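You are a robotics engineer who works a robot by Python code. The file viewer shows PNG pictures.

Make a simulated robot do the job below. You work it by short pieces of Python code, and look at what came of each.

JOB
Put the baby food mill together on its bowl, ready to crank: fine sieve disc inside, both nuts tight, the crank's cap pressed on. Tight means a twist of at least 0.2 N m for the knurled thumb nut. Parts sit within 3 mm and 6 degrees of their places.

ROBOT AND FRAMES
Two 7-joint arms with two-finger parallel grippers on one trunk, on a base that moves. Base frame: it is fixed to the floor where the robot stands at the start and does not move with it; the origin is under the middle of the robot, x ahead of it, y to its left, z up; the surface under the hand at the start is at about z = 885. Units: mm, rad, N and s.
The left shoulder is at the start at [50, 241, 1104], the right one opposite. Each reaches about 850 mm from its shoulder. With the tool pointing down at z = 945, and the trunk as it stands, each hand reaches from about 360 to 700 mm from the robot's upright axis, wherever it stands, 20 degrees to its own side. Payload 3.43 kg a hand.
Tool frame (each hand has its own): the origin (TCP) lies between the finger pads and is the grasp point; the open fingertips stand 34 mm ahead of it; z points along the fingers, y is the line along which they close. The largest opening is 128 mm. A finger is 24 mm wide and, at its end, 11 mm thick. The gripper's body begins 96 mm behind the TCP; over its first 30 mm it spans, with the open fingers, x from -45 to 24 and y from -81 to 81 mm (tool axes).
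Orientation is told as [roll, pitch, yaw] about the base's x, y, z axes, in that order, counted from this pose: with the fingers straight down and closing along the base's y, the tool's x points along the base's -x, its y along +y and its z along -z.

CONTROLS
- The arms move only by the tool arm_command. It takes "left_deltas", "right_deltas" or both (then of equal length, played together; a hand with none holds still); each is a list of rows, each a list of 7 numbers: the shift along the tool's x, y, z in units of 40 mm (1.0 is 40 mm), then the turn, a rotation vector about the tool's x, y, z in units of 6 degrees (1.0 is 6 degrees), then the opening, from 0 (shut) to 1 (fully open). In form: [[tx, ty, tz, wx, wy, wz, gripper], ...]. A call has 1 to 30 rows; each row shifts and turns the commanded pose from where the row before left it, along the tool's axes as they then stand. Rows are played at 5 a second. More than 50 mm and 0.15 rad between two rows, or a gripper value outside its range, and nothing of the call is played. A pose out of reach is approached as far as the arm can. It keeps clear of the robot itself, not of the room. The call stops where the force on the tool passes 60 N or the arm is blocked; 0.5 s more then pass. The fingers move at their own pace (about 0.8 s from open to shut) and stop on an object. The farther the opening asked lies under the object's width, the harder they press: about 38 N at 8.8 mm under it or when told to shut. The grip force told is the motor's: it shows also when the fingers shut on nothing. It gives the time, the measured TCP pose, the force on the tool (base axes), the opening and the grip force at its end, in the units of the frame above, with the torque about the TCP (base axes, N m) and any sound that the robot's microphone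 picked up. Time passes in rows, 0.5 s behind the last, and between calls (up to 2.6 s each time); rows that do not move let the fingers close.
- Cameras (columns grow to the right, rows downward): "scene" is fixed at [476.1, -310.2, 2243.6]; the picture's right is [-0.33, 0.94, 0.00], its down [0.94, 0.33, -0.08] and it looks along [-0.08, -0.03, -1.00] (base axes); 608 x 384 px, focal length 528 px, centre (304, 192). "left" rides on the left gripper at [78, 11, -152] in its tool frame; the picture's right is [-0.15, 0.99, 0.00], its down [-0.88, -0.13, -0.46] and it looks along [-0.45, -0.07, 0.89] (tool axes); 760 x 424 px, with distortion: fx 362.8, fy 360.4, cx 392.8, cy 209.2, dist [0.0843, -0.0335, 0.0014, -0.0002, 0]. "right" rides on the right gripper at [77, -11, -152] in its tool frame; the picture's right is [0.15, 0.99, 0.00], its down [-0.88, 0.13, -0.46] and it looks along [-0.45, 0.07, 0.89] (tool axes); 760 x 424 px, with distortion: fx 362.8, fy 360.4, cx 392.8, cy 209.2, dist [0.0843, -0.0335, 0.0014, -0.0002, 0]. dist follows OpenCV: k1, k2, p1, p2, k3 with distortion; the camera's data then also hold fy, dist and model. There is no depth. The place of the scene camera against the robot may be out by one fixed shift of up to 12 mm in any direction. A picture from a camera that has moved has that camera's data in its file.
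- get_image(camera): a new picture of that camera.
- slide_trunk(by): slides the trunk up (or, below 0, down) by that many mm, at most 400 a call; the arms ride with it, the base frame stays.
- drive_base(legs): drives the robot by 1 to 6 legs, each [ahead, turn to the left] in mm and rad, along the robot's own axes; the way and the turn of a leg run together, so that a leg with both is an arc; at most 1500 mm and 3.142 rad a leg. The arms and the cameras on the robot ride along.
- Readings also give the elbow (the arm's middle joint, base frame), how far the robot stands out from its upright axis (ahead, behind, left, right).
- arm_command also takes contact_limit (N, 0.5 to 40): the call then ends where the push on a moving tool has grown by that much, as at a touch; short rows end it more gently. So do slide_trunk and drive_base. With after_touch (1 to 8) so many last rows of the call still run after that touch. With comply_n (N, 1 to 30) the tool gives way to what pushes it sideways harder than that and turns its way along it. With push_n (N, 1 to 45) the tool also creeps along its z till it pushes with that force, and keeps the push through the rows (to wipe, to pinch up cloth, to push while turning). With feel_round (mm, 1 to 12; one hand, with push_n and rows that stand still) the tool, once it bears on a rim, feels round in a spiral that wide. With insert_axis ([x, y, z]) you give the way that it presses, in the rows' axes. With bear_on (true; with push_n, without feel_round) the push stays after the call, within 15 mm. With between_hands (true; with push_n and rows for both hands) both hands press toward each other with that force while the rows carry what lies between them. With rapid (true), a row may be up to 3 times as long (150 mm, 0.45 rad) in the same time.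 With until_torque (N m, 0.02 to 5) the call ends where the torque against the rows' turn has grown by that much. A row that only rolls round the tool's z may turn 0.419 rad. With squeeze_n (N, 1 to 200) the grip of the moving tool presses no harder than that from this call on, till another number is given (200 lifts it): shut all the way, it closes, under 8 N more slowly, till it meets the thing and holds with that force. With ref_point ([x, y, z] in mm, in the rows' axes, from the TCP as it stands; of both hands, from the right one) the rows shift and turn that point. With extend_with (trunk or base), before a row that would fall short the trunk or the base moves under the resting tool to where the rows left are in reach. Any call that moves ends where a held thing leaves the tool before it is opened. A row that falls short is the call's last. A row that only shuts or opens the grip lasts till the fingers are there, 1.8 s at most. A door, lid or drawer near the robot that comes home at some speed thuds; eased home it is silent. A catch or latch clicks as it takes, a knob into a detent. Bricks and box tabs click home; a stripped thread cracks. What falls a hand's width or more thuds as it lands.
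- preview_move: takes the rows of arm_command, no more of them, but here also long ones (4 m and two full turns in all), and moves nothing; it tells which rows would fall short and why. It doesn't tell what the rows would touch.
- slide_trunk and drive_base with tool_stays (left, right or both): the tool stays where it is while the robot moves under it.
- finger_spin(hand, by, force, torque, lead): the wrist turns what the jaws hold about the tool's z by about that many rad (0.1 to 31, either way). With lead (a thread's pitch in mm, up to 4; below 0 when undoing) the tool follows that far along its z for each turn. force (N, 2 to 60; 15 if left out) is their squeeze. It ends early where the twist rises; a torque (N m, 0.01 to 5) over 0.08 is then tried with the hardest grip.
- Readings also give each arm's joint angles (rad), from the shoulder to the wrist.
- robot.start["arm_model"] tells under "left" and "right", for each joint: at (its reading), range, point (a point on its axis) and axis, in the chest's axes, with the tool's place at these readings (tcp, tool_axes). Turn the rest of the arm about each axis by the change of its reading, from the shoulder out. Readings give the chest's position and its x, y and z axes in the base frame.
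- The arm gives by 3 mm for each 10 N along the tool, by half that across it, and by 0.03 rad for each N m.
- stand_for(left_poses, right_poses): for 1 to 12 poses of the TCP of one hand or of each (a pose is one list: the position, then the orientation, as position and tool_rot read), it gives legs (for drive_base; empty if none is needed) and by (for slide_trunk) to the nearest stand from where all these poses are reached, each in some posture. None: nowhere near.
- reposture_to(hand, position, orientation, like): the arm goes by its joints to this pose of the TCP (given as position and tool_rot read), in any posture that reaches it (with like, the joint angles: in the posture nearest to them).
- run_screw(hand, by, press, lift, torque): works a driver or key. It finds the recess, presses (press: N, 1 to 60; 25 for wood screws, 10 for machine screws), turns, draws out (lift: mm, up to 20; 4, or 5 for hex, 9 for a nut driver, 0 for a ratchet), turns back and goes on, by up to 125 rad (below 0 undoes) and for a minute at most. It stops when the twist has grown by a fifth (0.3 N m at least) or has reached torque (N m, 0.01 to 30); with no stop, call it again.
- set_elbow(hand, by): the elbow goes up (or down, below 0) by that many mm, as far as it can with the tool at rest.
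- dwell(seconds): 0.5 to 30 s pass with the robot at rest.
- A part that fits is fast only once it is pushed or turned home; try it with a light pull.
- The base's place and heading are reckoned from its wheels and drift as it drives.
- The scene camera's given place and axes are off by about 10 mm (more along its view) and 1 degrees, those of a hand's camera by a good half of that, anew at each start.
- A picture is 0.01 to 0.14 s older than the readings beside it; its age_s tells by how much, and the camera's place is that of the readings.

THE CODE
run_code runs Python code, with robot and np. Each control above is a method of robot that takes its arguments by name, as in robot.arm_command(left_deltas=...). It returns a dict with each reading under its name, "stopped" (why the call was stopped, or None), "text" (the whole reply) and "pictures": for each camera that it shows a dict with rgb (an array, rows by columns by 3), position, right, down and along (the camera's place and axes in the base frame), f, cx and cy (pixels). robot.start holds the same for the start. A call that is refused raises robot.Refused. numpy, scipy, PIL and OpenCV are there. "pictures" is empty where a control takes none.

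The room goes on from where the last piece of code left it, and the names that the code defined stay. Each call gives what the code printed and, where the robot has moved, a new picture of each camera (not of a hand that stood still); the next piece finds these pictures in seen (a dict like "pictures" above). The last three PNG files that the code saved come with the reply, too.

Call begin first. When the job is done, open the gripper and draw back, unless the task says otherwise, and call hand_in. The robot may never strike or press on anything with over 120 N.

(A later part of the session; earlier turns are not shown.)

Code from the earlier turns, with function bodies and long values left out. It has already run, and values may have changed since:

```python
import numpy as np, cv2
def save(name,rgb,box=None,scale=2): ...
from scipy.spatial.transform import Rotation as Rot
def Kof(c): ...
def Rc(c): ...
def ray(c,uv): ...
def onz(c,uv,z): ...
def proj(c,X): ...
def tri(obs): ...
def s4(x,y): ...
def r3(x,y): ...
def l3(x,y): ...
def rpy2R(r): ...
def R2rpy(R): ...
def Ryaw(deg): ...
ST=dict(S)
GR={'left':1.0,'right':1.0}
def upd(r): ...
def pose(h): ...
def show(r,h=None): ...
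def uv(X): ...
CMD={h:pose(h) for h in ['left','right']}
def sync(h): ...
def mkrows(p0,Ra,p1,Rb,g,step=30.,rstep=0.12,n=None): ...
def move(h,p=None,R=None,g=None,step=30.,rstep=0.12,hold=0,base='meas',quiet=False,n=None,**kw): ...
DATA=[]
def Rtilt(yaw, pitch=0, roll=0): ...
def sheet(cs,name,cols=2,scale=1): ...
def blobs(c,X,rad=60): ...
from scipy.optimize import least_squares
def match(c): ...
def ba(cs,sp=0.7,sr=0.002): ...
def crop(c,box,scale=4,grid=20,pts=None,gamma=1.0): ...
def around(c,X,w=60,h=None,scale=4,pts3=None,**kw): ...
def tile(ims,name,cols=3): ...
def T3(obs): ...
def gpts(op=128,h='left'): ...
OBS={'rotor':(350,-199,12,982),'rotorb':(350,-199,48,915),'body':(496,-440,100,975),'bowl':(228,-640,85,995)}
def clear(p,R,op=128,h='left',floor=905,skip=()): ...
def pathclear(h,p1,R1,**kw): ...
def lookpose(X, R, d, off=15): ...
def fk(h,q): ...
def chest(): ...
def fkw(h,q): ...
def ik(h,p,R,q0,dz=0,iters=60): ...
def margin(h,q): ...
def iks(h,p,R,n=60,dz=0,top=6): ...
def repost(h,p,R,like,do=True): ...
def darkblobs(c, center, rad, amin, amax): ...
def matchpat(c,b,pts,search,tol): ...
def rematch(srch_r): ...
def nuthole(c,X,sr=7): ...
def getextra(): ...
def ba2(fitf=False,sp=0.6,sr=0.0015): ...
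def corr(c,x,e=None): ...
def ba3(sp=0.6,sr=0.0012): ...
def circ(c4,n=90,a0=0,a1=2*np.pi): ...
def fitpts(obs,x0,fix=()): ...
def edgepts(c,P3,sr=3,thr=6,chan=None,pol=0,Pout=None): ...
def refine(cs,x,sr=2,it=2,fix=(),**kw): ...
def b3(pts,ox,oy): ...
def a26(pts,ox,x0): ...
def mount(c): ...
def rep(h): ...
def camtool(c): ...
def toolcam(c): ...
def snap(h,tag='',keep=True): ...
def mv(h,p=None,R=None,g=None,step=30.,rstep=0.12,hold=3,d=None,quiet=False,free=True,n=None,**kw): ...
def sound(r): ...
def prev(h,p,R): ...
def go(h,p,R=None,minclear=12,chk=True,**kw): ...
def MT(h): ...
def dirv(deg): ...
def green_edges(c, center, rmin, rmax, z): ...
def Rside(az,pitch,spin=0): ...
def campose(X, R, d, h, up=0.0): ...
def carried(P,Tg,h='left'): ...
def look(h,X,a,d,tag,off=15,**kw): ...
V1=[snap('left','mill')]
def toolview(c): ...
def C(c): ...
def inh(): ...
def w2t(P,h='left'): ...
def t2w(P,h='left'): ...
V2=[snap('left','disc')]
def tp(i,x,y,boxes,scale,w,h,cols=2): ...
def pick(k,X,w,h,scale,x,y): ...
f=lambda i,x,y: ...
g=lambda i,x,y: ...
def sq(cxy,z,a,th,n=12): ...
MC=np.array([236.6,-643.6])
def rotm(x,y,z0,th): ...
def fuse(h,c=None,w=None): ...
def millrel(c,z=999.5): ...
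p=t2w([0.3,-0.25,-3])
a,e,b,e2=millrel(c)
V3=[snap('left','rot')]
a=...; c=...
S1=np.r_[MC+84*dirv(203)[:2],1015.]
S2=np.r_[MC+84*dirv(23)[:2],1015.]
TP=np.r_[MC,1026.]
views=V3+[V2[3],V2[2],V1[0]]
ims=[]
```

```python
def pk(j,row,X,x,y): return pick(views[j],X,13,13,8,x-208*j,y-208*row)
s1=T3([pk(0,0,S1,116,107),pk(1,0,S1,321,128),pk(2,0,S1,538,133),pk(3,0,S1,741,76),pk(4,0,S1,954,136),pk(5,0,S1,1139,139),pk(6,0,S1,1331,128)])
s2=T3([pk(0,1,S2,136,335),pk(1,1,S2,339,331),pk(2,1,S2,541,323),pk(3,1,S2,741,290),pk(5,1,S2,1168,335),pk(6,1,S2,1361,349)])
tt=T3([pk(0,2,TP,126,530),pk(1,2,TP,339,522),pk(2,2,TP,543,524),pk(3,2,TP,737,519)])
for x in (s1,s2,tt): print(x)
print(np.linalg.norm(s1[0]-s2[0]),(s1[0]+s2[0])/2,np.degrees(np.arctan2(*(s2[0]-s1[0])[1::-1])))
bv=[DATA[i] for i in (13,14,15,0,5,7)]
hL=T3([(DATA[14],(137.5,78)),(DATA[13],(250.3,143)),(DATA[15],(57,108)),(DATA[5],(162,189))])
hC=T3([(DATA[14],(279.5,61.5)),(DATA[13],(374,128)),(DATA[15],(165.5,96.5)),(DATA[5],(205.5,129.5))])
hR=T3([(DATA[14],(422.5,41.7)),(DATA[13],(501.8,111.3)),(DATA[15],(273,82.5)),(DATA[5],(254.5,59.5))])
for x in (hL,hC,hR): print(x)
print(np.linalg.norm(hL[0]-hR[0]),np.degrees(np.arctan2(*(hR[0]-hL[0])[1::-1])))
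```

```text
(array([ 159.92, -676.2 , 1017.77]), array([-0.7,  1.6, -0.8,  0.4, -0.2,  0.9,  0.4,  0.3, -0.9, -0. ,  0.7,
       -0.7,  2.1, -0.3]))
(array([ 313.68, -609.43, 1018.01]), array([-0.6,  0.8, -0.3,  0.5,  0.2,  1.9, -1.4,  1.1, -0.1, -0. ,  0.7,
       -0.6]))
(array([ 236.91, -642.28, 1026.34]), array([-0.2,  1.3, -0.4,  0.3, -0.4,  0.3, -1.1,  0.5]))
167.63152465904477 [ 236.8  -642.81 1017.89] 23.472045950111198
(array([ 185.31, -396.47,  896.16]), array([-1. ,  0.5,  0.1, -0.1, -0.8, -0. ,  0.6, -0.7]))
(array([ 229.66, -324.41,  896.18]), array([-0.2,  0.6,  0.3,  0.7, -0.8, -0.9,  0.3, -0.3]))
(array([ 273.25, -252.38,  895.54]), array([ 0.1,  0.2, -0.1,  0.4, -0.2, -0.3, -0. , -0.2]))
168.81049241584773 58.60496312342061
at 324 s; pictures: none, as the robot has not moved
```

```python
def c4(k,x,y): return (DATA[14],(100+x/4-.5,y/4-.5)) if k==0 else (DATA[13],(200+x/4-.5,70+(y-460)/4-.5))
for nm,a,b in [('far right',(1386,253),(1290,693)),('far left',(110,414),(148,836)),('near right',(1378,56),(1286,534)),('near left',(30,232),(108,682)),('rib1 far left',(410,330),(424,765)),('rib2 far left',(886,270),(845,712)),('rib2 far right',(1033,252),(976,698))]:
    X,e=T3([c4(0,*a),c4(1,*b)]); d=X-hC[0]; print(nm,X,'along %.1f across %.1f'%(d@dirv(58.6),d@dirv(-31.4)),e)
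X=onz(C(DATA[13]),c4(1,620,497)[1],909); d=X-hC[0]; print('tray rim',X,d@dirv(58.6),d@dirv(-31.4))
mv('left',[250,-520,1110],Ryaw(0))
go('left',[229.4,-324.4,1020],Ryaw(58.6),g=50/128)
mv('left',[229.4,-324.4,965],Ryaw(58.6),step=15)
upd(robot.dwell(seconds=0.5)); c=snap('left','bridgepre')
def bridgem(cx,cy,zt,ang,L=97,W=14):
    u,v=dirv(ang),dirv(ang+90); o=np.array([cx,cy,zt])
    cs=[o+L*u+W*v,o+L*u-W*v,o-L*u-W*v,o-L*u+W*v,o+L*u+W*v]
    return [np.vstack([np.linspace(cs[i],cs[i+1],40 if i%2 else 8,endpoint=False) for i in range(4)]),circ([cx,cy,zt,7],30),circ([*(o+84*u),4.3],20),circ([*(o-84*u),4.3],20)]
tile([around(c,[229.4,-324.4,896],120,150,3.5,pts3=bridgem(229.4,-324.4,896,58.6),gamma=0.6)],'a.png',1)
```

```text
far right [ 290.53 -247.93  895.29] along 97.0 across 12.1 [-0.  -0.7 -0.   0.6]
far left [ 188.87 -416.1   891.95] along -99.5 across 13.0 [ 0.  0. -0. -0.]
near right [ 269.43 -234.28  891.73] along 97.7 across -13.0 [ 0.  -0.5 -0.   0.4]
near left [ 165.77 -403.72  888.6 ] along -101.0 across -13.2 [-0.2 -0.5  0.1  0.4]
rib1 far left [ 209.51 -368.37  896.47] along -48.0 across 5.7 [ 0.   0.1 -0.  -0.1]
rib2 far left [ 246.59 -306.68  898.68] along 24.0 across 5.2 [-0. -0.  0.  0.]
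rib2 far right [ 258.15 -288.34  898.54] along 45.6 across 5.5 [ 0.   0.2 -0.  -0.2]
tray rim [ 199.04 -313.6   909.  ] -6.7183029210048195 -31.76574784655298
l t 326.3 cmd [ 250.54 -519.96 1110.04] [ 0.    0.06 -0.  ] meas [251.9, -519.8, 1109.5] e [1.94 0.15 0.15] F [1.4, -1.0, -0.2] T [0.0, 0.02, -0.02] op 127.5 gf 0.1 |  | []
l t 329.8 cmd [ 229.89 -325.24 1020.15] [-0.02  0.05 58.51] meas [231.1, -326.7, 1020.6] e [ 1.13 -1.93  0.36] F [-0.4, 0.2, 0.6] T [-0.01, 0.02, -0.03] op 49.7 gf 0.0 |  | []
l t 332.3 cmd [ 228.81 -323.92  964.54] [-0.02  0.04 58.55] meas [227.8, -322.2, 963.0] e [-1.78  1.46 -1.39] F [0.4, 0.3, 0.4] T [-0.01, -0.02, -0.03] op 49.7 gf 0.1 |  | []
at 334 s; pictures: scene, left, a.png
```

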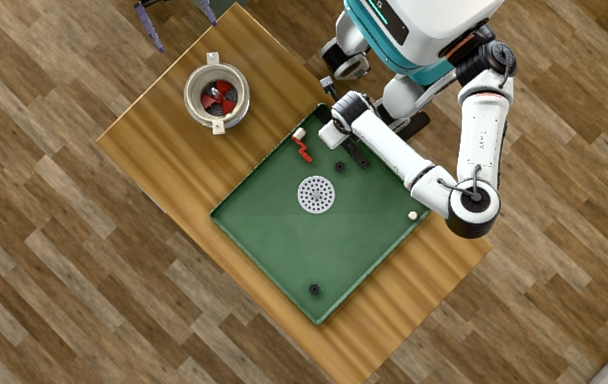

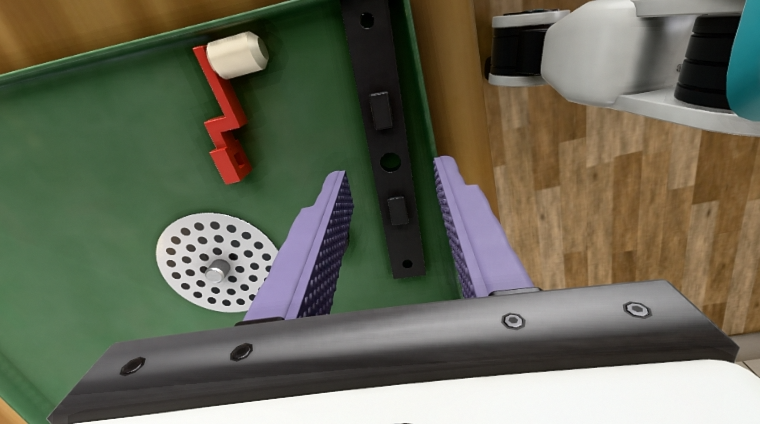

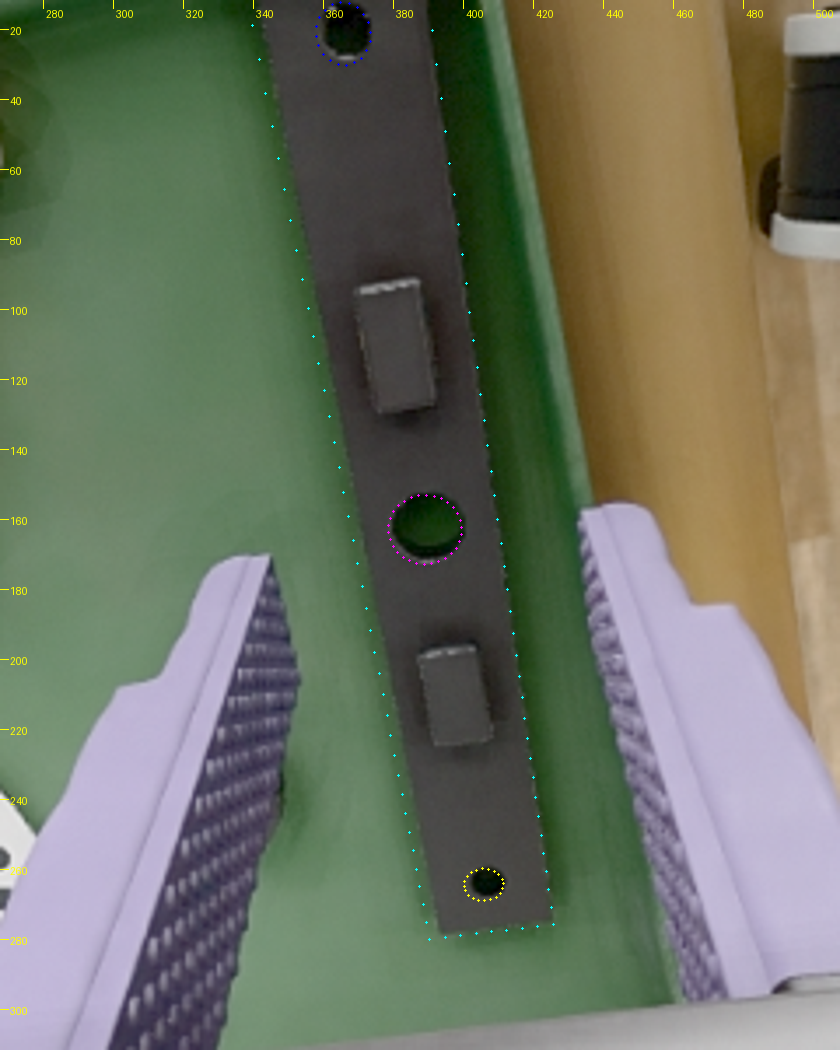

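```python
def across(k,u,z):
    X=onz(C(k),u,z); d=X-np.array([229.4,-324.4,0]); return np.round([d@dirv(58.6),d@dirv(-31.4)],1)
tile([crop(c,(380,70,470,190),6,gamma=0.7),crop(DATA[13],(330,55,420,150),6,gamma=0.7)],'a.png',2)
for z in (889,900,905,910,915):
    print(z,'now',across(c,(423,100),z),across(c,(428,100),z),'| d13',across(DATA[13],(355,79.3),z),'| d15',across(DATA[15],(165,42),z))
```

```text
889 now [-35.9 -27.3] [-35.5 -30.4] | d13 [ -8.7 -32.4] | d15 [ 12.2 -35.6]
900 now [-38.  -26.7] [-37.6 -29.7] | d13 [ -7.4 -31.7] | d15 [ 18.3 -35.4]
905 now [-39.  -26.5] [-38.5 -29.4] | d13 [ -6.8 -31.4] | d15 [ 21.1 -35.3]
910 now [-39.9 -26.2] [-39.5 -29.1] | d13 [ -6.2 -31.1] | d15 [ 23.9 -35.2]
915 now [-40.9 -26. ] [-40.5 -28.8] | d13 [ -5.7 -30.8] | d15 [ 26.7 -35.1]
at 334 s; pictures: a.png
```

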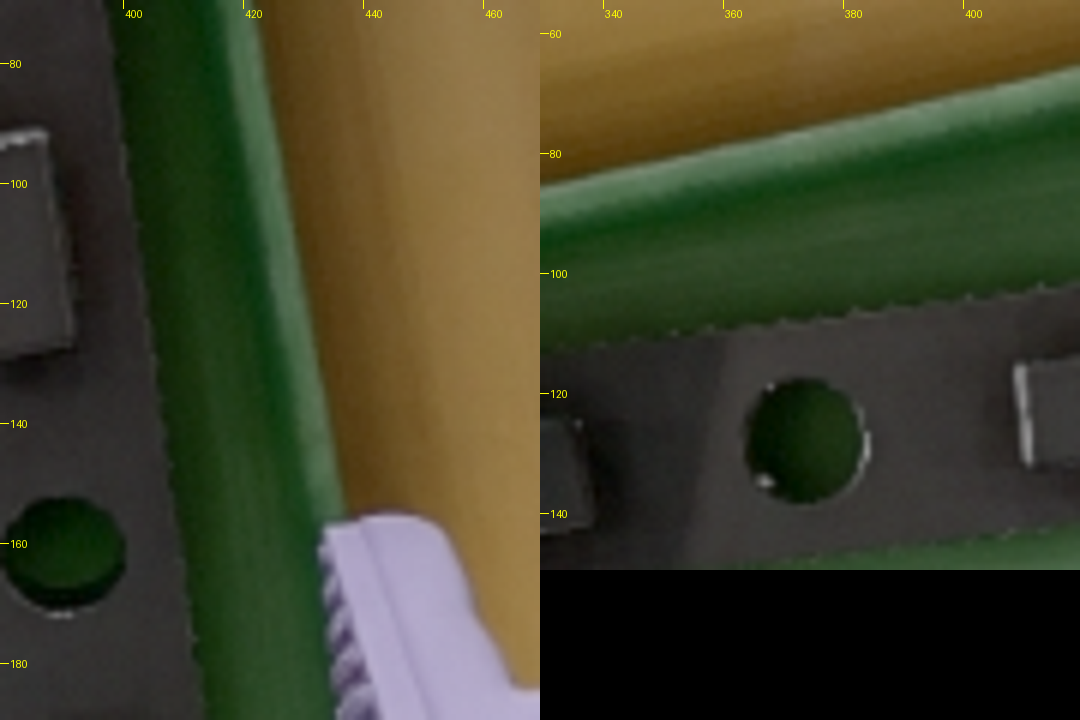

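```python
def fitbridge(k,x0,zt,W0=13,thr=10,L=(-80,92),show=False):
    # x: cx,cy,ang,W ; long edges + centre hole
    x=np.array([*x0,W0],float); cc=C(k)
    for it in range(3):
        u,v=dirv(x[2]),dirv(x[2]+90); o=np.array([x[0],x[1],zt]); E=[]
        for s_ in (-1,1):
            P=o+np.linspace(L[0],L[1],60)[:,None]*u+s_*x[3]*v
            E.append(onz(cc,edgepts(k,P,3,thr),zt))
        hp=edgepts(k,circ([*o,6.7],40),2,thr); H=onz(cc,hp,zt)
        def f(y):
            v=dirv(y[2]+90); o=np.array([y[0],y[1],zt])
            return np.r_[(E[0]-o)@v+y[3],(E[1]-o)@v-y[3],(np.linalg.norm(H-o,axis=1)-6.7)]
        s=least_squares(f,x,loss='cauchy',f_scale=0.3); x=s.x
    return x,np.median(np.abs(s.fun))
print(fitbridge(c,[229.4,-324.4,58.6],895.5))
for i in (13,14): print(fitbridge(DATA[i],[229.4,-324.4,58.6],895.5))
mv('left',[229.4,-324.4,940],Ryaw(58.6),step=8,g=31/128)
upd(robot.dwell(seconds=0.5)); c=snap('left','bridgepre'); tv=toolview(c)
x,e=fitbridge(tv,[0,0,0],895.5-940,L=(-75,-20)); print(x,e)
tile([around(tv,[0,0,-44],100,150,3.5,pts3=bridgem(x[0],x[1],-44.5,x[2],W=x[3]),gamma=0.6)],'a.png',1)
```

```text
(array([ 228.38, -324.37,   58.85,   13.04]), np.float64(0.1189154589557404))
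(array([ 228.97, -324.77,   58.7 ,   13.05]), np.float64(0.16830483170856603))
(array([ 229.18, -324.63,   58.63,   12.98]), np.float64(0.1318494505058947))
l t 335.3 cmd [ 229.19 -324.48  939.9 ] [ 0.17 -0.07 58.58] meas [229.3, -324.0, 939.4] e [-0.79 -0.29 -0.38] F [-0.5, -0.2, -0.1] T [0.0, -0.01, 0.01] op 30.8 gf 0.1 |  | []
[ 0.06 -0.16  0.29 13.03] 0.10309391784922717
at 336 s; pictures: scene, left, a.png
```

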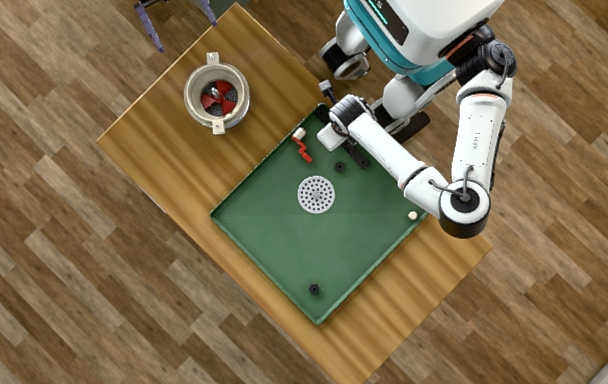

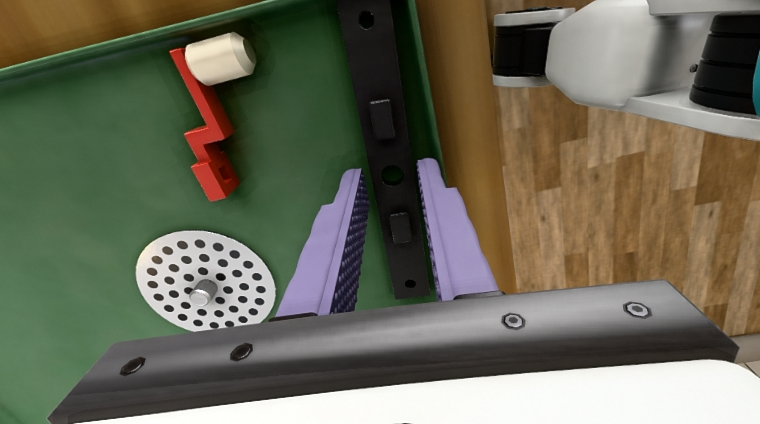

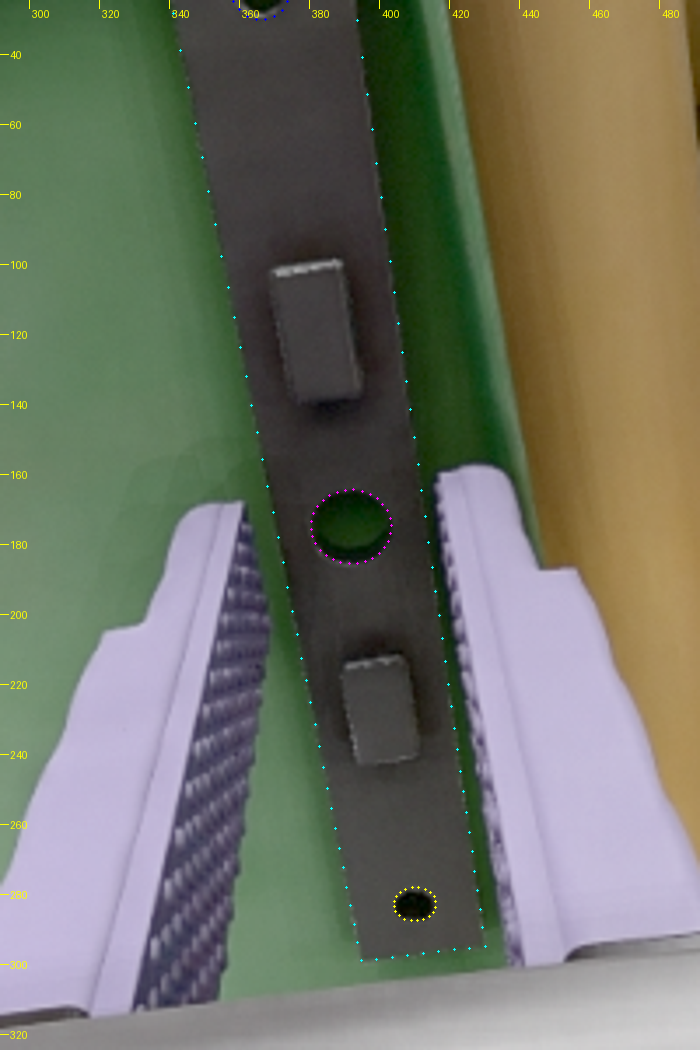

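```python
p=t2w([0,-1.0,0])
mv('left',[p[0],p[1],936],Ryaw(58.8),step=2,free=False)
r=mv('left',[p[0],p[1],920],step=1,contact_limit=3,free=False)
upd(robot.dwell(seconds=0.5)); show(ST,'left'); c=snap('left','bridgedown'); tv=toolview(c)
print(camtool(c)[0])
print(fitbridge(tv,[0,0.8,0],895.5-CMD['left'][0][2],L=(-75,-20)))
```

```text
l t 337.1 cmd [ 230.04 -325.    936.  ] [ 0.   0.  58.8] meas [228.8, -324.9, 936.1] e None F [0.0, 0.0, 0.2] T [0.01, 0.0, -0.03] op 30.8 gf 0.0 |  | []
l t 340.7 cmd [ 230.04 -325.    922.8 ] [ 0.   0.  58.8] meas [228.8, -323.7, 922.8] e None F [-0.4, 0.0, 0.6] T [0.04, 0.02, -0.01] op 30.8 gf 0.1 | stopped in row 15 (left hand): the force on the tool changed by as much as was asked; the  | []
left t 341.2 p [228.8, -323.7, 922.8] rpy [ 0.   0.1 59. ] F [0.7, -0.6, 0.4] T [-0.05, 0.01, 0.03] op 30.4 gf 0.0 stop: None
[ 229.96 -323.36  922.55]
(array([-0.46,  1.27, -0.29, 12.97]), np.float64(0.08744550552064467))
at 341 s; pictures: scene, left
```

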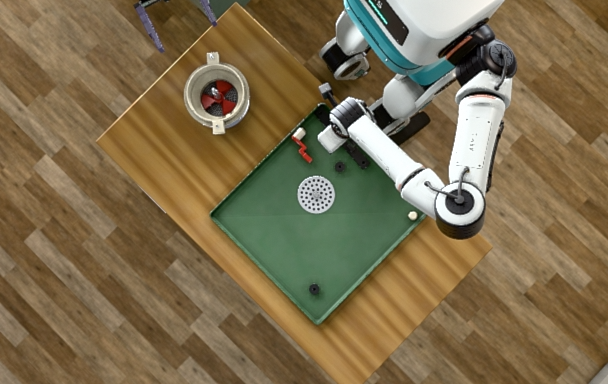

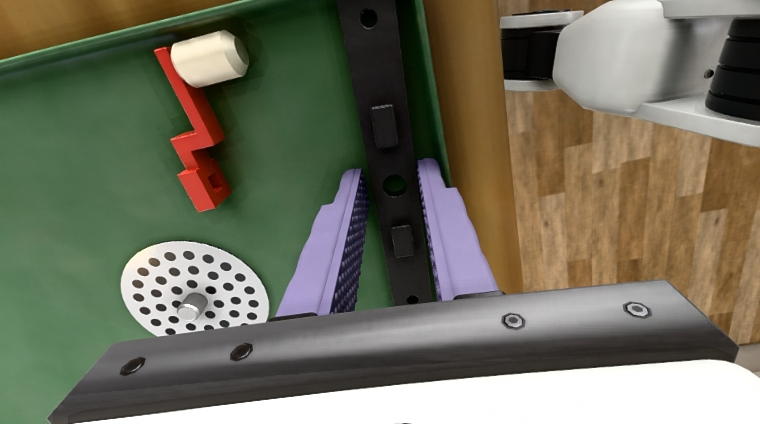

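```python
mv('left',d=[0,0,0.6],free=False)
mv('left',g=0,hold=7,free=False)
def inb(zt=-27.9):
    c=snap('left','t',keep=False); tv=toolview(c); x=fitbridge(tv,[0,0,0],zt,L=(-75,-20)); print('   in hand',x,ST['left_opening']); return c,x[0]
inb()
for d in ([0,0,3],[0,0,6],[0,0,12],[0,0,-8],[0,0,15]):
    r=mv('left',d=d,hold=3,step=5); c,xb=inb()
    if r['stopped']: break
```

```text
l t 342.1 cmd [ 230.04 -325.    923.4 ] [ 0.   0.  58.8] meas [228.9, -323.7, 922.9] e None F [0.2, 0.8, -0.8] T [0.02, -0.05, 0.02] op 30.7 gf 0.0 |  | []
l t 344.3 cmd [ 230.04 -325.    923.4 ] [ 0.   0.  58.8] meas [228.8, -323.7, 923.0] e None F [-0.2, -0.9, -0.9] T [-0.03, -0.01, -0.01] op 25.3 gf 37.3 |  | []
   in hand (array([-0.15, -0.26, -0.09, 13.01]), np.float64(0.07041279230635489)) 25.3
l t 345.2 cmd [ 230.15 -324.77  926.07] [-0.02  0.05 58.9 ] meas [230.6, -322.8, 925.4] e [ 0.2   0.44 -0.63] F [-0.1, 0.7, -0.5] T [-0.01, -0.02, -0.01] op 25.3 gf 38.2 |  | []
   in hand (array([-0.14, -0.24, -0.11, 12.98]), np.float64(0.08647286942255761)) 25.3
l t 346.3 cmd [ 230.24 -324.52  932.22] [-0.04  0.07 58.97] meas [230.1, -324.0, 932.4] e [0.24 0.7  0.43] F [-0.3, 0.1, -0.8] T [-0.01, -0.01, -0.01] op 25.3 gf 38.0 |  | []
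   in hand (array([-0.16, -0.22, -0.08, 13.02]), np.float64(0.07168200214488607)) 25.3
l t 347.6 cmd [ 229.7  -324.37  944.26] [-0.03  0.08 58.99] meas [229.1, -324.5, 944.8] e [-1.93  0.52  0.15] F [-0.1, -0.4, -1.4] T [0.0, 0.03, 0.0] op 25.3 gf 38.3 |  | []
   in hand (array([-0.05, -0.13, -0.03, 13.04]), np.float64(0.0753147203478326)) 25.3
l t 349.7 cmd [ 229.67 -324.78  936.4 ] [-0.05  0.53 59.03] meas [229.7, -326.3, 937.4] e [-0.14 -1.74  0.59] F [-0.4, 0.5, 3.9] T [-0.34, 0.19, -0.01] op 25.3 gf 38.0 |  | []
   in hand (array([-0.03, -0.1 ,  0.14, 13.09]), np.float64(0.0781521421916822)) 25.3
l t 352.0 cmd [ 229.74 -324.85  951.12] [-0.04  0.34 59.03] meas [230.8, -325.0, 950.1] e [ 0.34 -0.36 -1.33] F [0.5, 0.9, 0.1] T [-0.01, 0.0, 0.02] op 25.3 gf 37.8 |  | []
   in hand (array([ 0.03, -0.07,  0.14, 13.1 ]), np.float64(0.08468357413903105)) 25.3
at 352 s; pictures: scene, left
```

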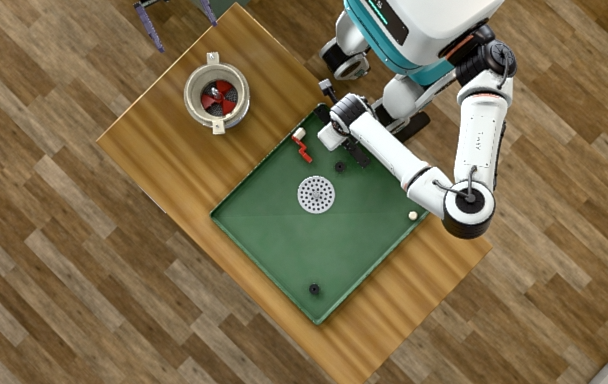

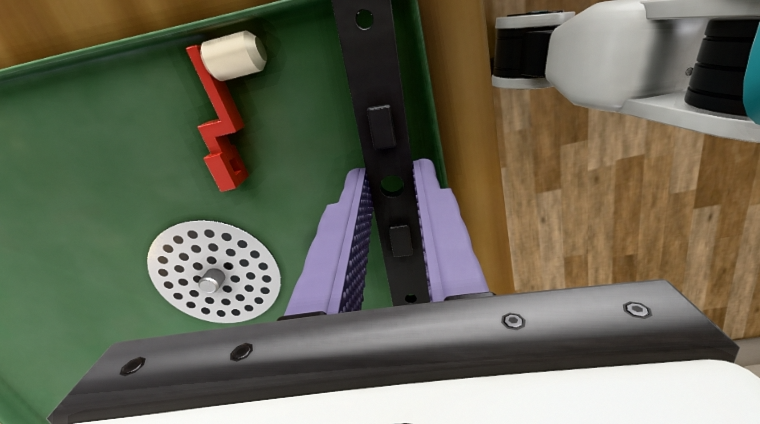

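```python
mv('left',[240,-335,1000],step=12)
mv('left',[260,-400,1085],Ryaw(45),step=15)
MC=np.array([236.8,-642.8]); BA=23.5
go('left',[*MC,1085],Ryaw(BA),step=12,chk=False)
mv('left',[*MC,1068],Ryaw(BA),step=6)
upd(robot.dwell(seconds=0.5)); c=snap('left','bridgeover'); tv=toolview(c); cr=snap('right','bridgeover')
a,e,b,e2=millrel(c); print(a,e,b,e2)
bm=bridgem(0,-0.1,-27.9,0.1,W=13)
tile([around(tv,[-15,0,-28],130,170,2.6,pts3=bm+[circ(a,120)],gamma=0.7),around(cr,[*MC,1020],90,88,5,pts3=[t2w(bm[0]),t2w(bm[0]-[0,0,6])])],'a.png',2)
```

```text
l t 353.7 cmd [ 239.99 -335.11 1000.2 ] [-0.    0.24 59.02] meas [240.8, -335.1, 1001.2] e [-0.07 -0.52  0.96] F [-0.1, -0.3, -0.8] T [-0.02, 0.01, 0.02] op 25.3 gf 38.1 |  | []
l t 356.0 cmd [ 259.79 -400.14 1085.29] [ 0.03 -0.18 44.95] meas [259.5, -400.7, 1085.5] e [-0.83 -0.54  1.12] F [-1.0, -0.8, -0.7] T [0.02, -0.04, -0.03] op 25.3 gf 37.7 |  | []
l t 360.9 cmd [ 237.01 -643.23 1085.12] [ 0.02 -0.08 23.48] meas [237.2, -643.8, 1085.7] e [ 0.45 -0.92  0.26] F [-0.4, 0.7, 0.5] T [0.02, 0.01, 0.02] op 25.3 gf 38.0 |  | []
l t 362.2 cmd [ 236.69 -642.61 1068.1 ] [ 0.03 -0.09 23.51] meas [236.3, -643.2, 1067.8] e [-0.32  0.58  0.29] F [-0.4, -1.2, -0.9] T [0.01, 0.0, 0.03] op 25.3 gf 38.0 |  | []
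[ -0.26  -0.83 -68.07  68.8 ] 0.12218448292416895 [ -0.07  -0.86 -68.6   68.96] 0.11985635381188331
at 363 s; pictures: scene, left, a.png
```

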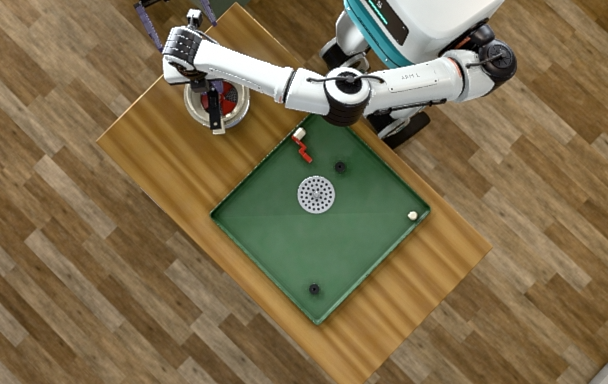

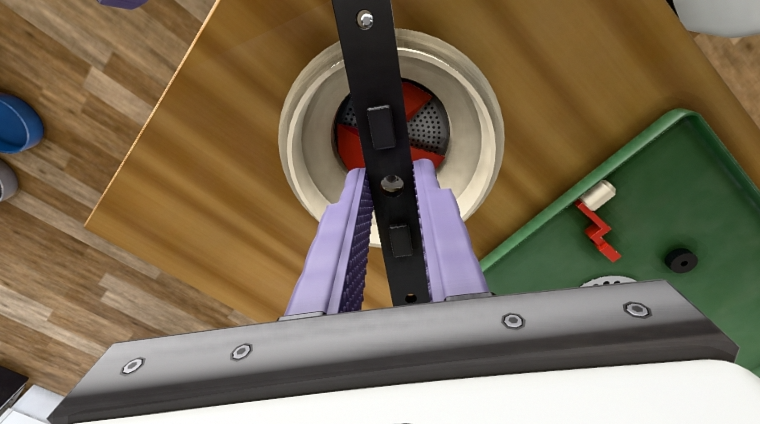

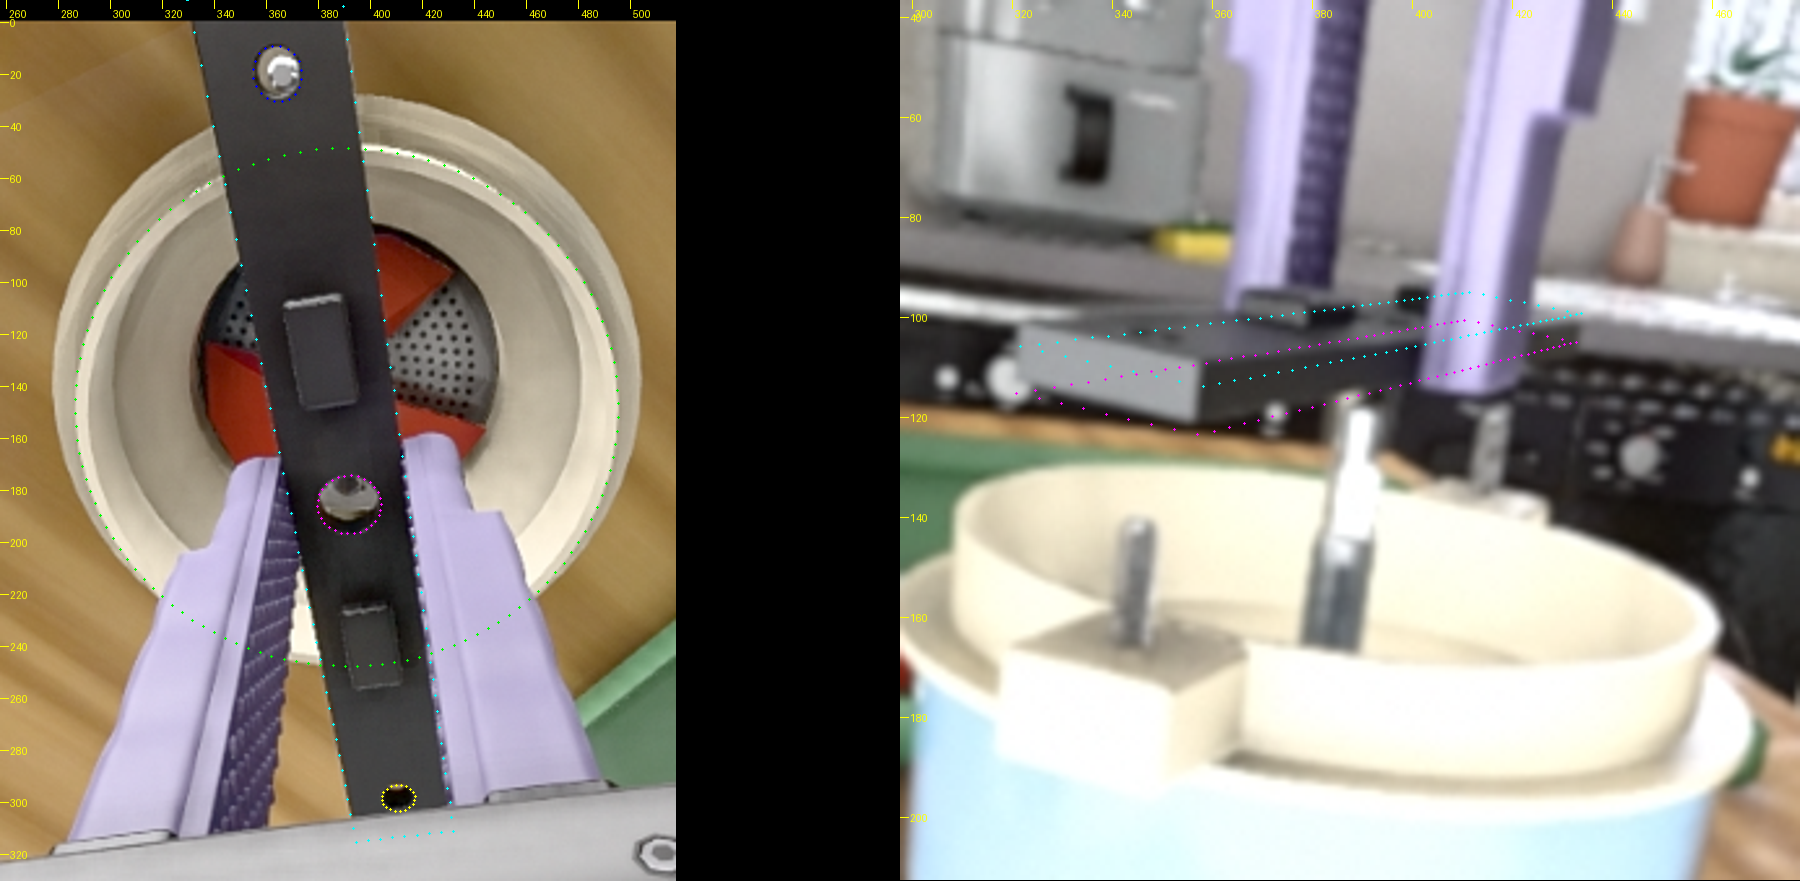

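```python
p=t2w([-0.2,-0.7,0])
r=mv('left',[p[0],p[1],1055],step=2,contact_limit=3,free=False)
upd(robot.dwell(seconds=0.5)); c=snap('left','bridgeover'); tv=toolview(c); cr=snap('right','bridgeover')
a,e,b,e2=millrel(c); print(a,e,b,e2)
tile([around(tv,[-84,0,-28],30,25,10,gamma=0.7,grid=5),around(tv,[0,0,-28],30,25,10,gamma=0.7,grid=5),around(cr,[*MC,1020],60,50,5)],'a.png',3)
```

```text
l t 364.9 cmd [ 236.79 -643.33 1055.  ] [ 0.03 -0.09 23.51] meas [237.3, -643.3, 1053.0] e None F [0.4, -0.6, -0.3] T [-0.03, 0.0, 0.01] op 25.3 gf 38.1 |  | []
[ -0.65  -0.94 -53.55  68.8 ] 0.1419576867433392 [  0.08  -1.07 -55.5   69.42] 0.1409753812244432
at 365 s; pictures: scene, left, a.png
```

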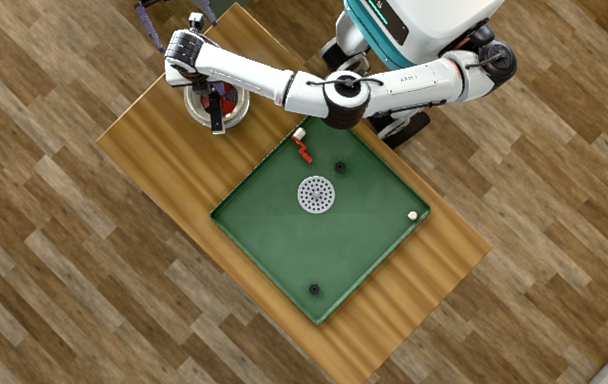

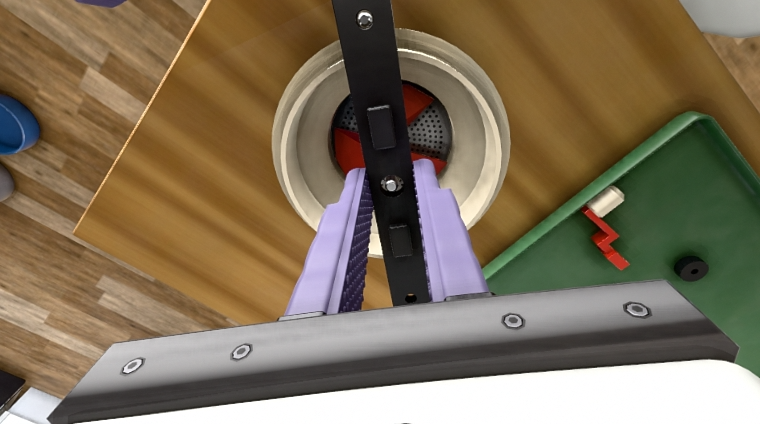

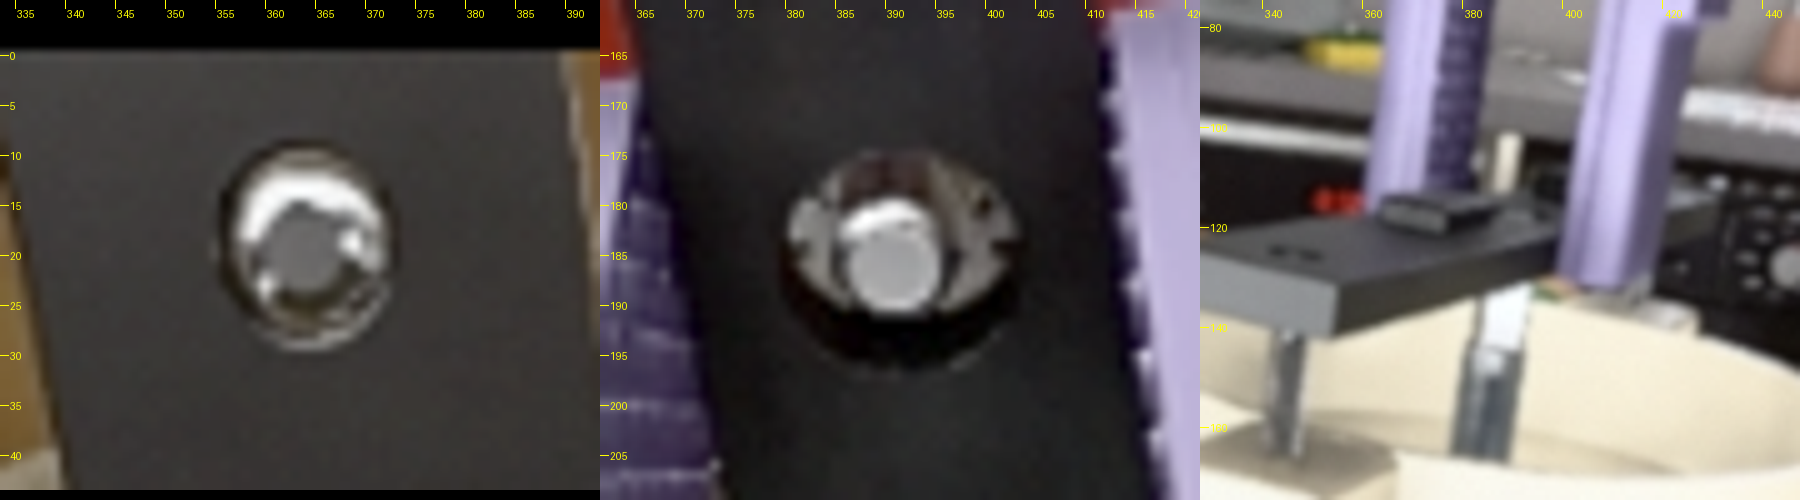

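```python
p=t2w([-0.2,-0.65,0]); y0=np.degrees(R2rpy(CMD['left'][1])[2])
mv('left',p,Ryaw(y0-0.2),free=False)
r=mv('left',[p[0],p[1],1028],step=1,contact_limit=4,free=False)
upd(robot.dwell(seconds=1)); show(ST,'left'); c=snap('left','bridgedown'); tv=toolview(c); cr=snap('right','bridgedown')
tile([around(tv,[-84,0,-28],30,25,10,gamma=0.7,grid=5),around(tv,[0,0,-28],30,25,10,gamma=0.7,grid=5),around(cr,[*MC,1005],60,50,5)],'a.png',3)
```

```text
l t 366.3 cmd [ 236.87 -644.01 1055.  ] [ 0.    0.   23.31] meas [236.3, -644.4, 1052.7] e None F [0.2, -0.3, -0.9] T [0.01, 0.0, 0.01] op 25.3 gf 37.5 |  | []
l t 371.5 cmd [ 236.87 -644.01 1034.3 ] [ 0.    0.   23.31] meas [237.5, -643.4, 1034.3] e None F [-0.7, 0.0, 1.2] T [0.01, -0.12, -0.01] op 25.3 gf 37.6 | stopped in row 23 (left hand): the force on the tool changed by as much as was asked; the  | []
left t 372.5 p [237.7, -643.4, 1034.7] rpy [ 0.2 -0.2 23.5] F [-0.3, -0.2, 1.2] T [0.03, -0.16, -0.03] op 25.3 gf 37.9 stop: None
at 372 s; pictures: scene, left, a.png
```

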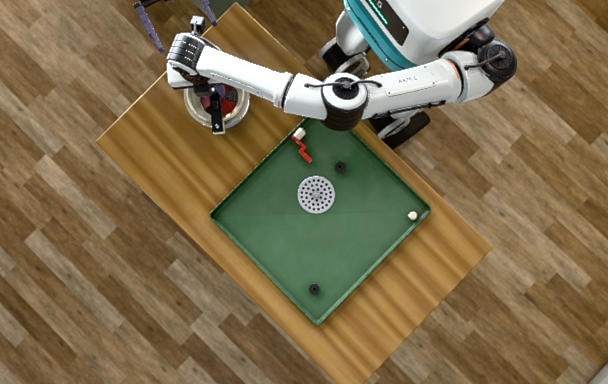

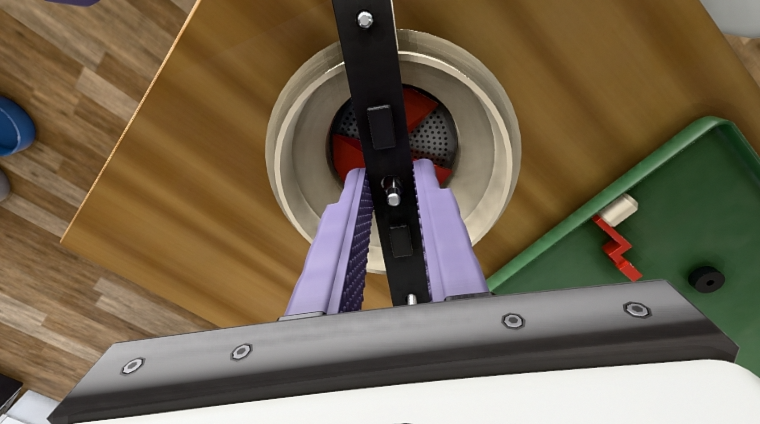

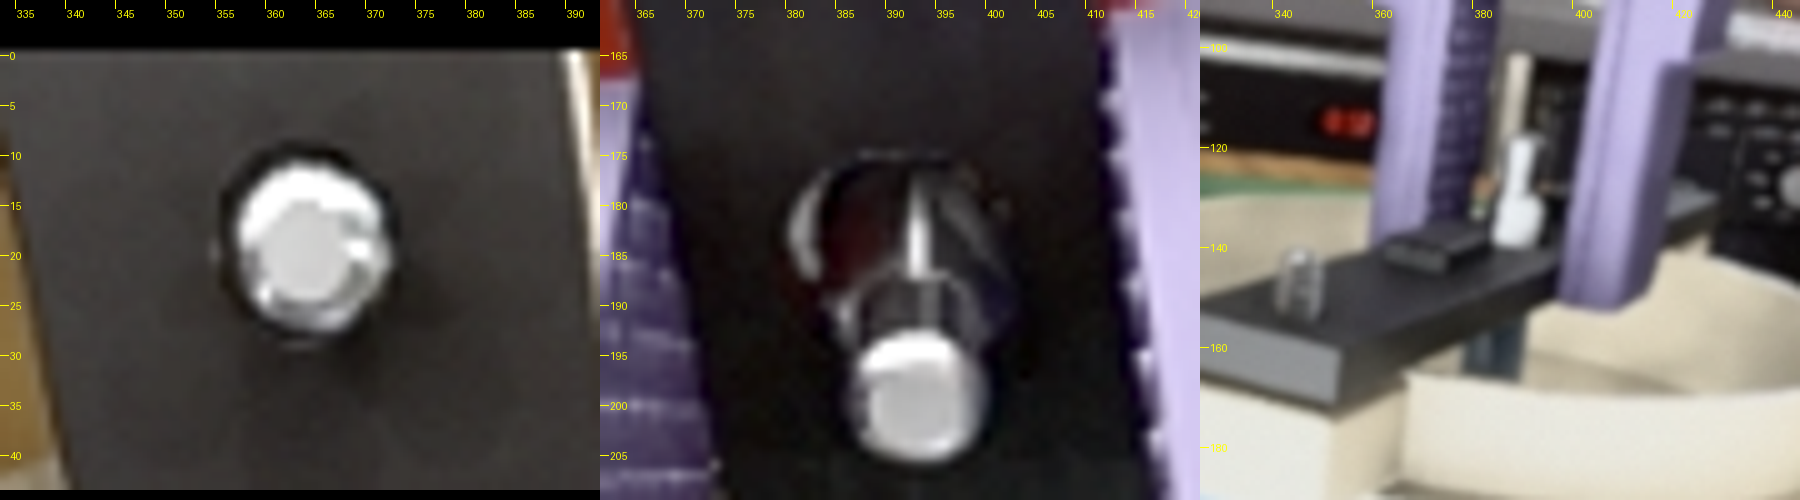

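```python
mv('left',g=44/128,hold=6,free=False)
mv('left',d=[0,0,45],step=6)
mv('left',g=1.0,hold=5)
upd(robot.dwell(seconds=0.5)); V4=[snap('left','br')]
for a,d,off in [((-20,-10,-10),100,15),((-40,-30,0),100,10)]:
    c=look('left',[*MC,1000],a,d,'br',off)
    if c: V4.append(c)
V4.append(snap('right','br'))
tile([around(k,[*MC,1000],140,110,2.8,gamma=0.8) for k in V4[:3]]+[around(V4[3],[*MC,1000],78,61,5)],'a.png',2)
```

```text
l t 374.4 cmd [ 236.87 -644.01 1034.3 ] [ 0.    0.   23.31] meas [237.8, -643.3, 1033.9] e None F [-0.1, -0.6, 0.6] T [0.0, -0.01, 0.01] op 44.5 gf 0.0 |  | []
l t 376.7 cmd [ 236.7  -643.91 1079.22] [ 0.07  0.01 23.39] meas [236.5, -644.4, 1078.5] e [-0.3   0.18 -0.14] F [0.0, -0.2, -0.9] T [-0.02, 0.01, 0.0] op 44.5 gf 0.1 |  | []
l t 379.1 cmd [ 236.65 -643.87 1079.16] [ 0.1   0.01 23.42] meas [236.5, -644.4, 1078.4] e [-0.14  0.09 -0.16] F [0.5, 0.0, -0.5] T [0.02, -0.01, 0.02] op 127.7 gf 0.0 |  | []
at 384 s; pictures: scene, left, a.png
```

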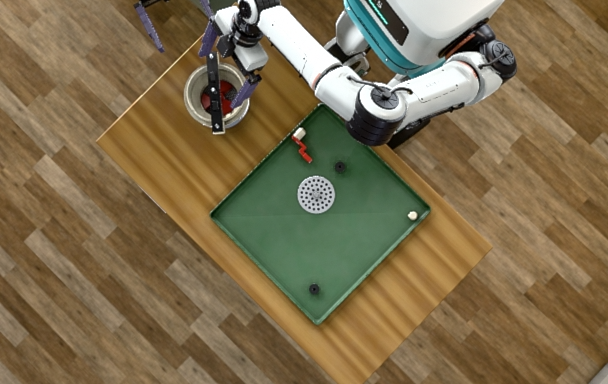

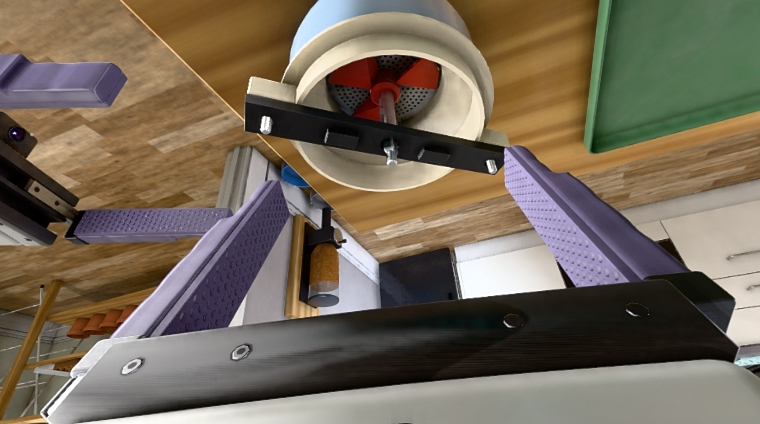

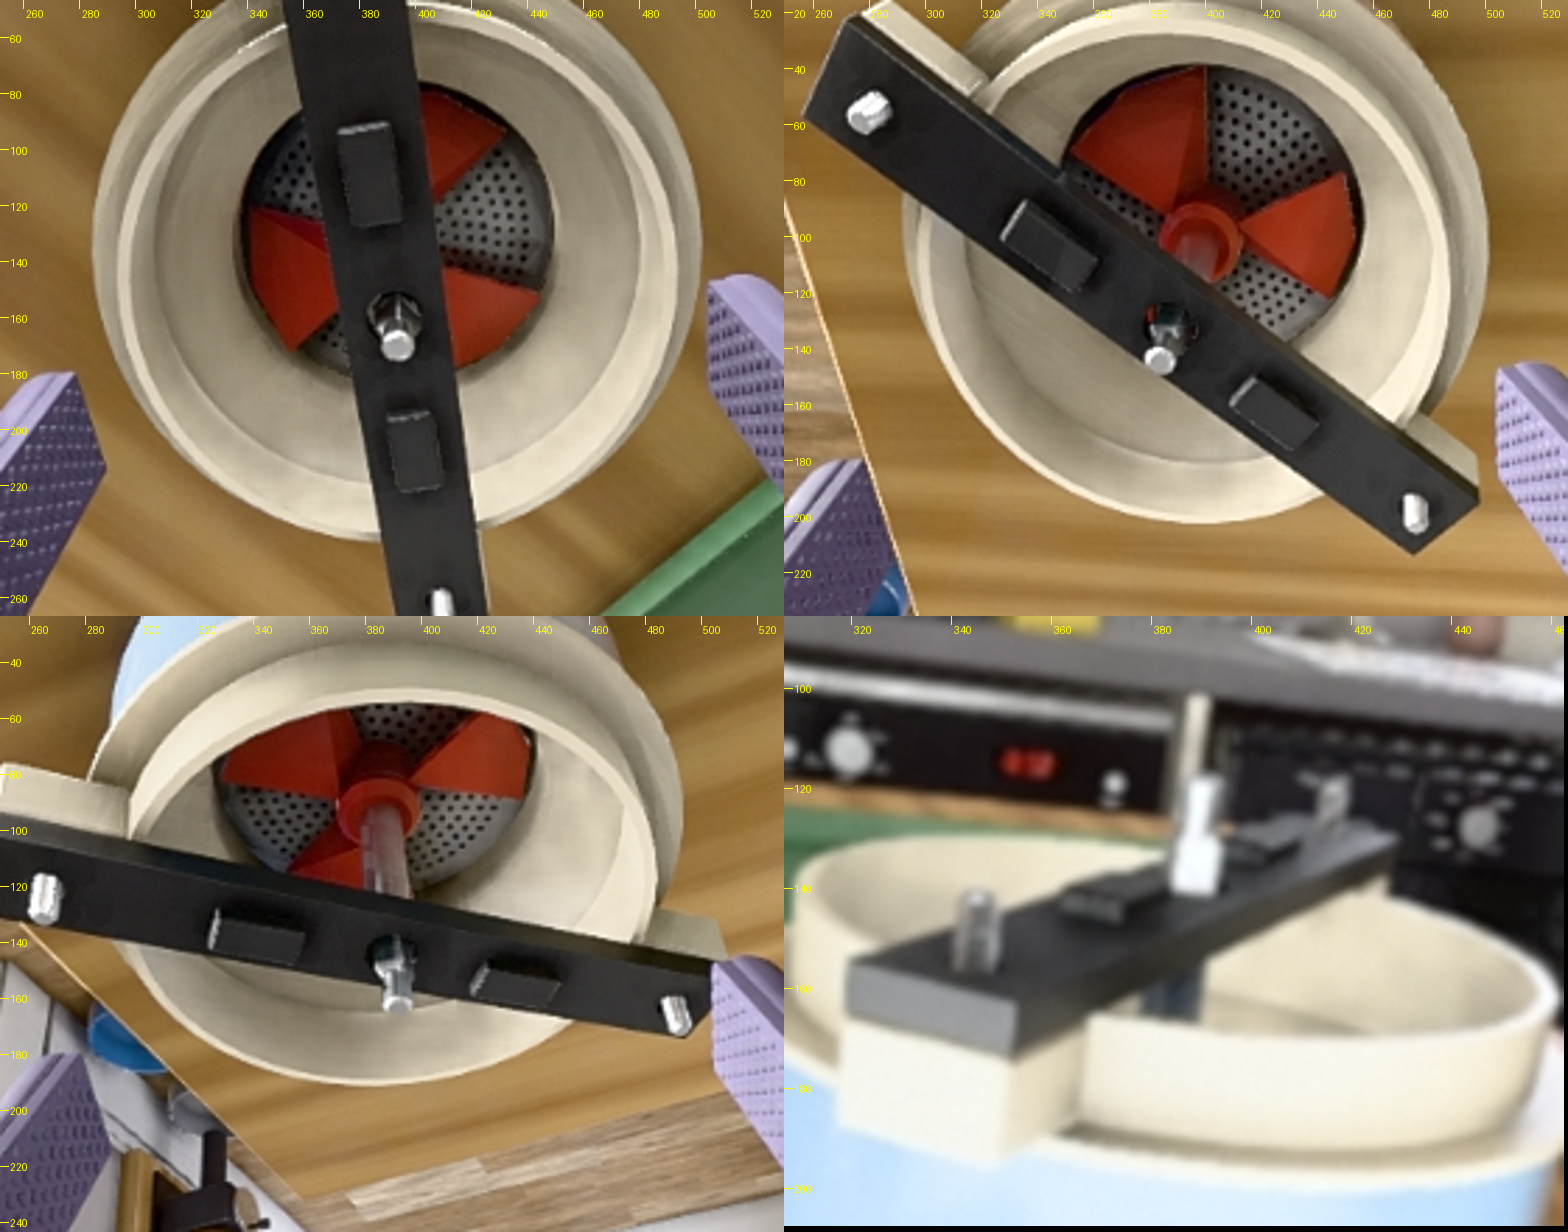

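```python
S1=np.array([160.0,-676.6,1018]);S2=np.array([313.7,-609.9,1018])
go('left',[270,-560,1085],Ryaw(20))
def prevpath(h,wps):
    p0,Ra=CMD[h]; rows=[]
    for p,R in wps:
        p=np.array(p,float); n=int(max(1,np.ceil(np.linalg.norm(p-p0)/100),np.ceil(np.linalg.norm(Rot.from_matrix(Ra.T@R).as_rotvec())/0.45)))
        rows+=mkrows(p0,Ra,p,R,GR[h],n=n); p0,Ra=p,R
    return len(rows),robot.preview_move(**{h+'_deltas':rows})['text']
for nm,Sx in (('S1',S1),('S2',S2)):
    for z in (1070,1045):
        print(nm,z,prevpath('left',[([*Sx[:2],z],Ryaw(y)) for y in (20,100,180,100,20,-60)]))
print(ST['left_joint angles'],ST['trunk travel left (down, up)'])
```

```text
l t 387.0 cmd [ 270.05 -560.07 1085.06] [ 0.08  0.15 19.85] meas [270.5, -561.4, 1084.5] e [ 0.19 -0.29  0.23] F [-0.1, 0.1, -0.1] T [0.02, -0.01, 0.0] op 127.7 gf 0.0 |  | []
S1 1070 (22, "left hand would fall short: row 2, 3, 4, 5, 6, 7, 8, 9, 10, 11, 12, 13, 14, 15, 16, 17, 18, 19, 20, 21, 22 (row 2: the arm would meet the robot's body; short by 47.0 mm and 0.0 rad; no clear posture reaches the last pose from here; it does with the tool turned by [-0.227, -0.14, 0.0] rad about the base axes; with extend_with the robot looks for a place from which the rows are in reach)")
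S1 1045 (22, "left hand would fall short: row 2, 3, 4, 5, 6, 7, 8, 9, 10, 11, 12, 13, 14, 15, 16, 17, 18, 19, 20, 21, 22 (row 2: the arm would meet the robot's body; short by 45.0 mm and 0.0 rad; no clear posture reaches the last pose from here; it does with the tool turned by [-0.227, -0.14, 0.0] rad about the base axes; with extend_with the robot looks for a place from which the rows are in reach)")
S2 1070 (21, 'every row is in reach')
S2 1045 (21, 'every row is in reach')
[1.977, 0.082, -1.785, 1.211, -1.124, 1.557, -1.08] [-368.0, 33.0]
at 387 s; pictures: scene, left
```

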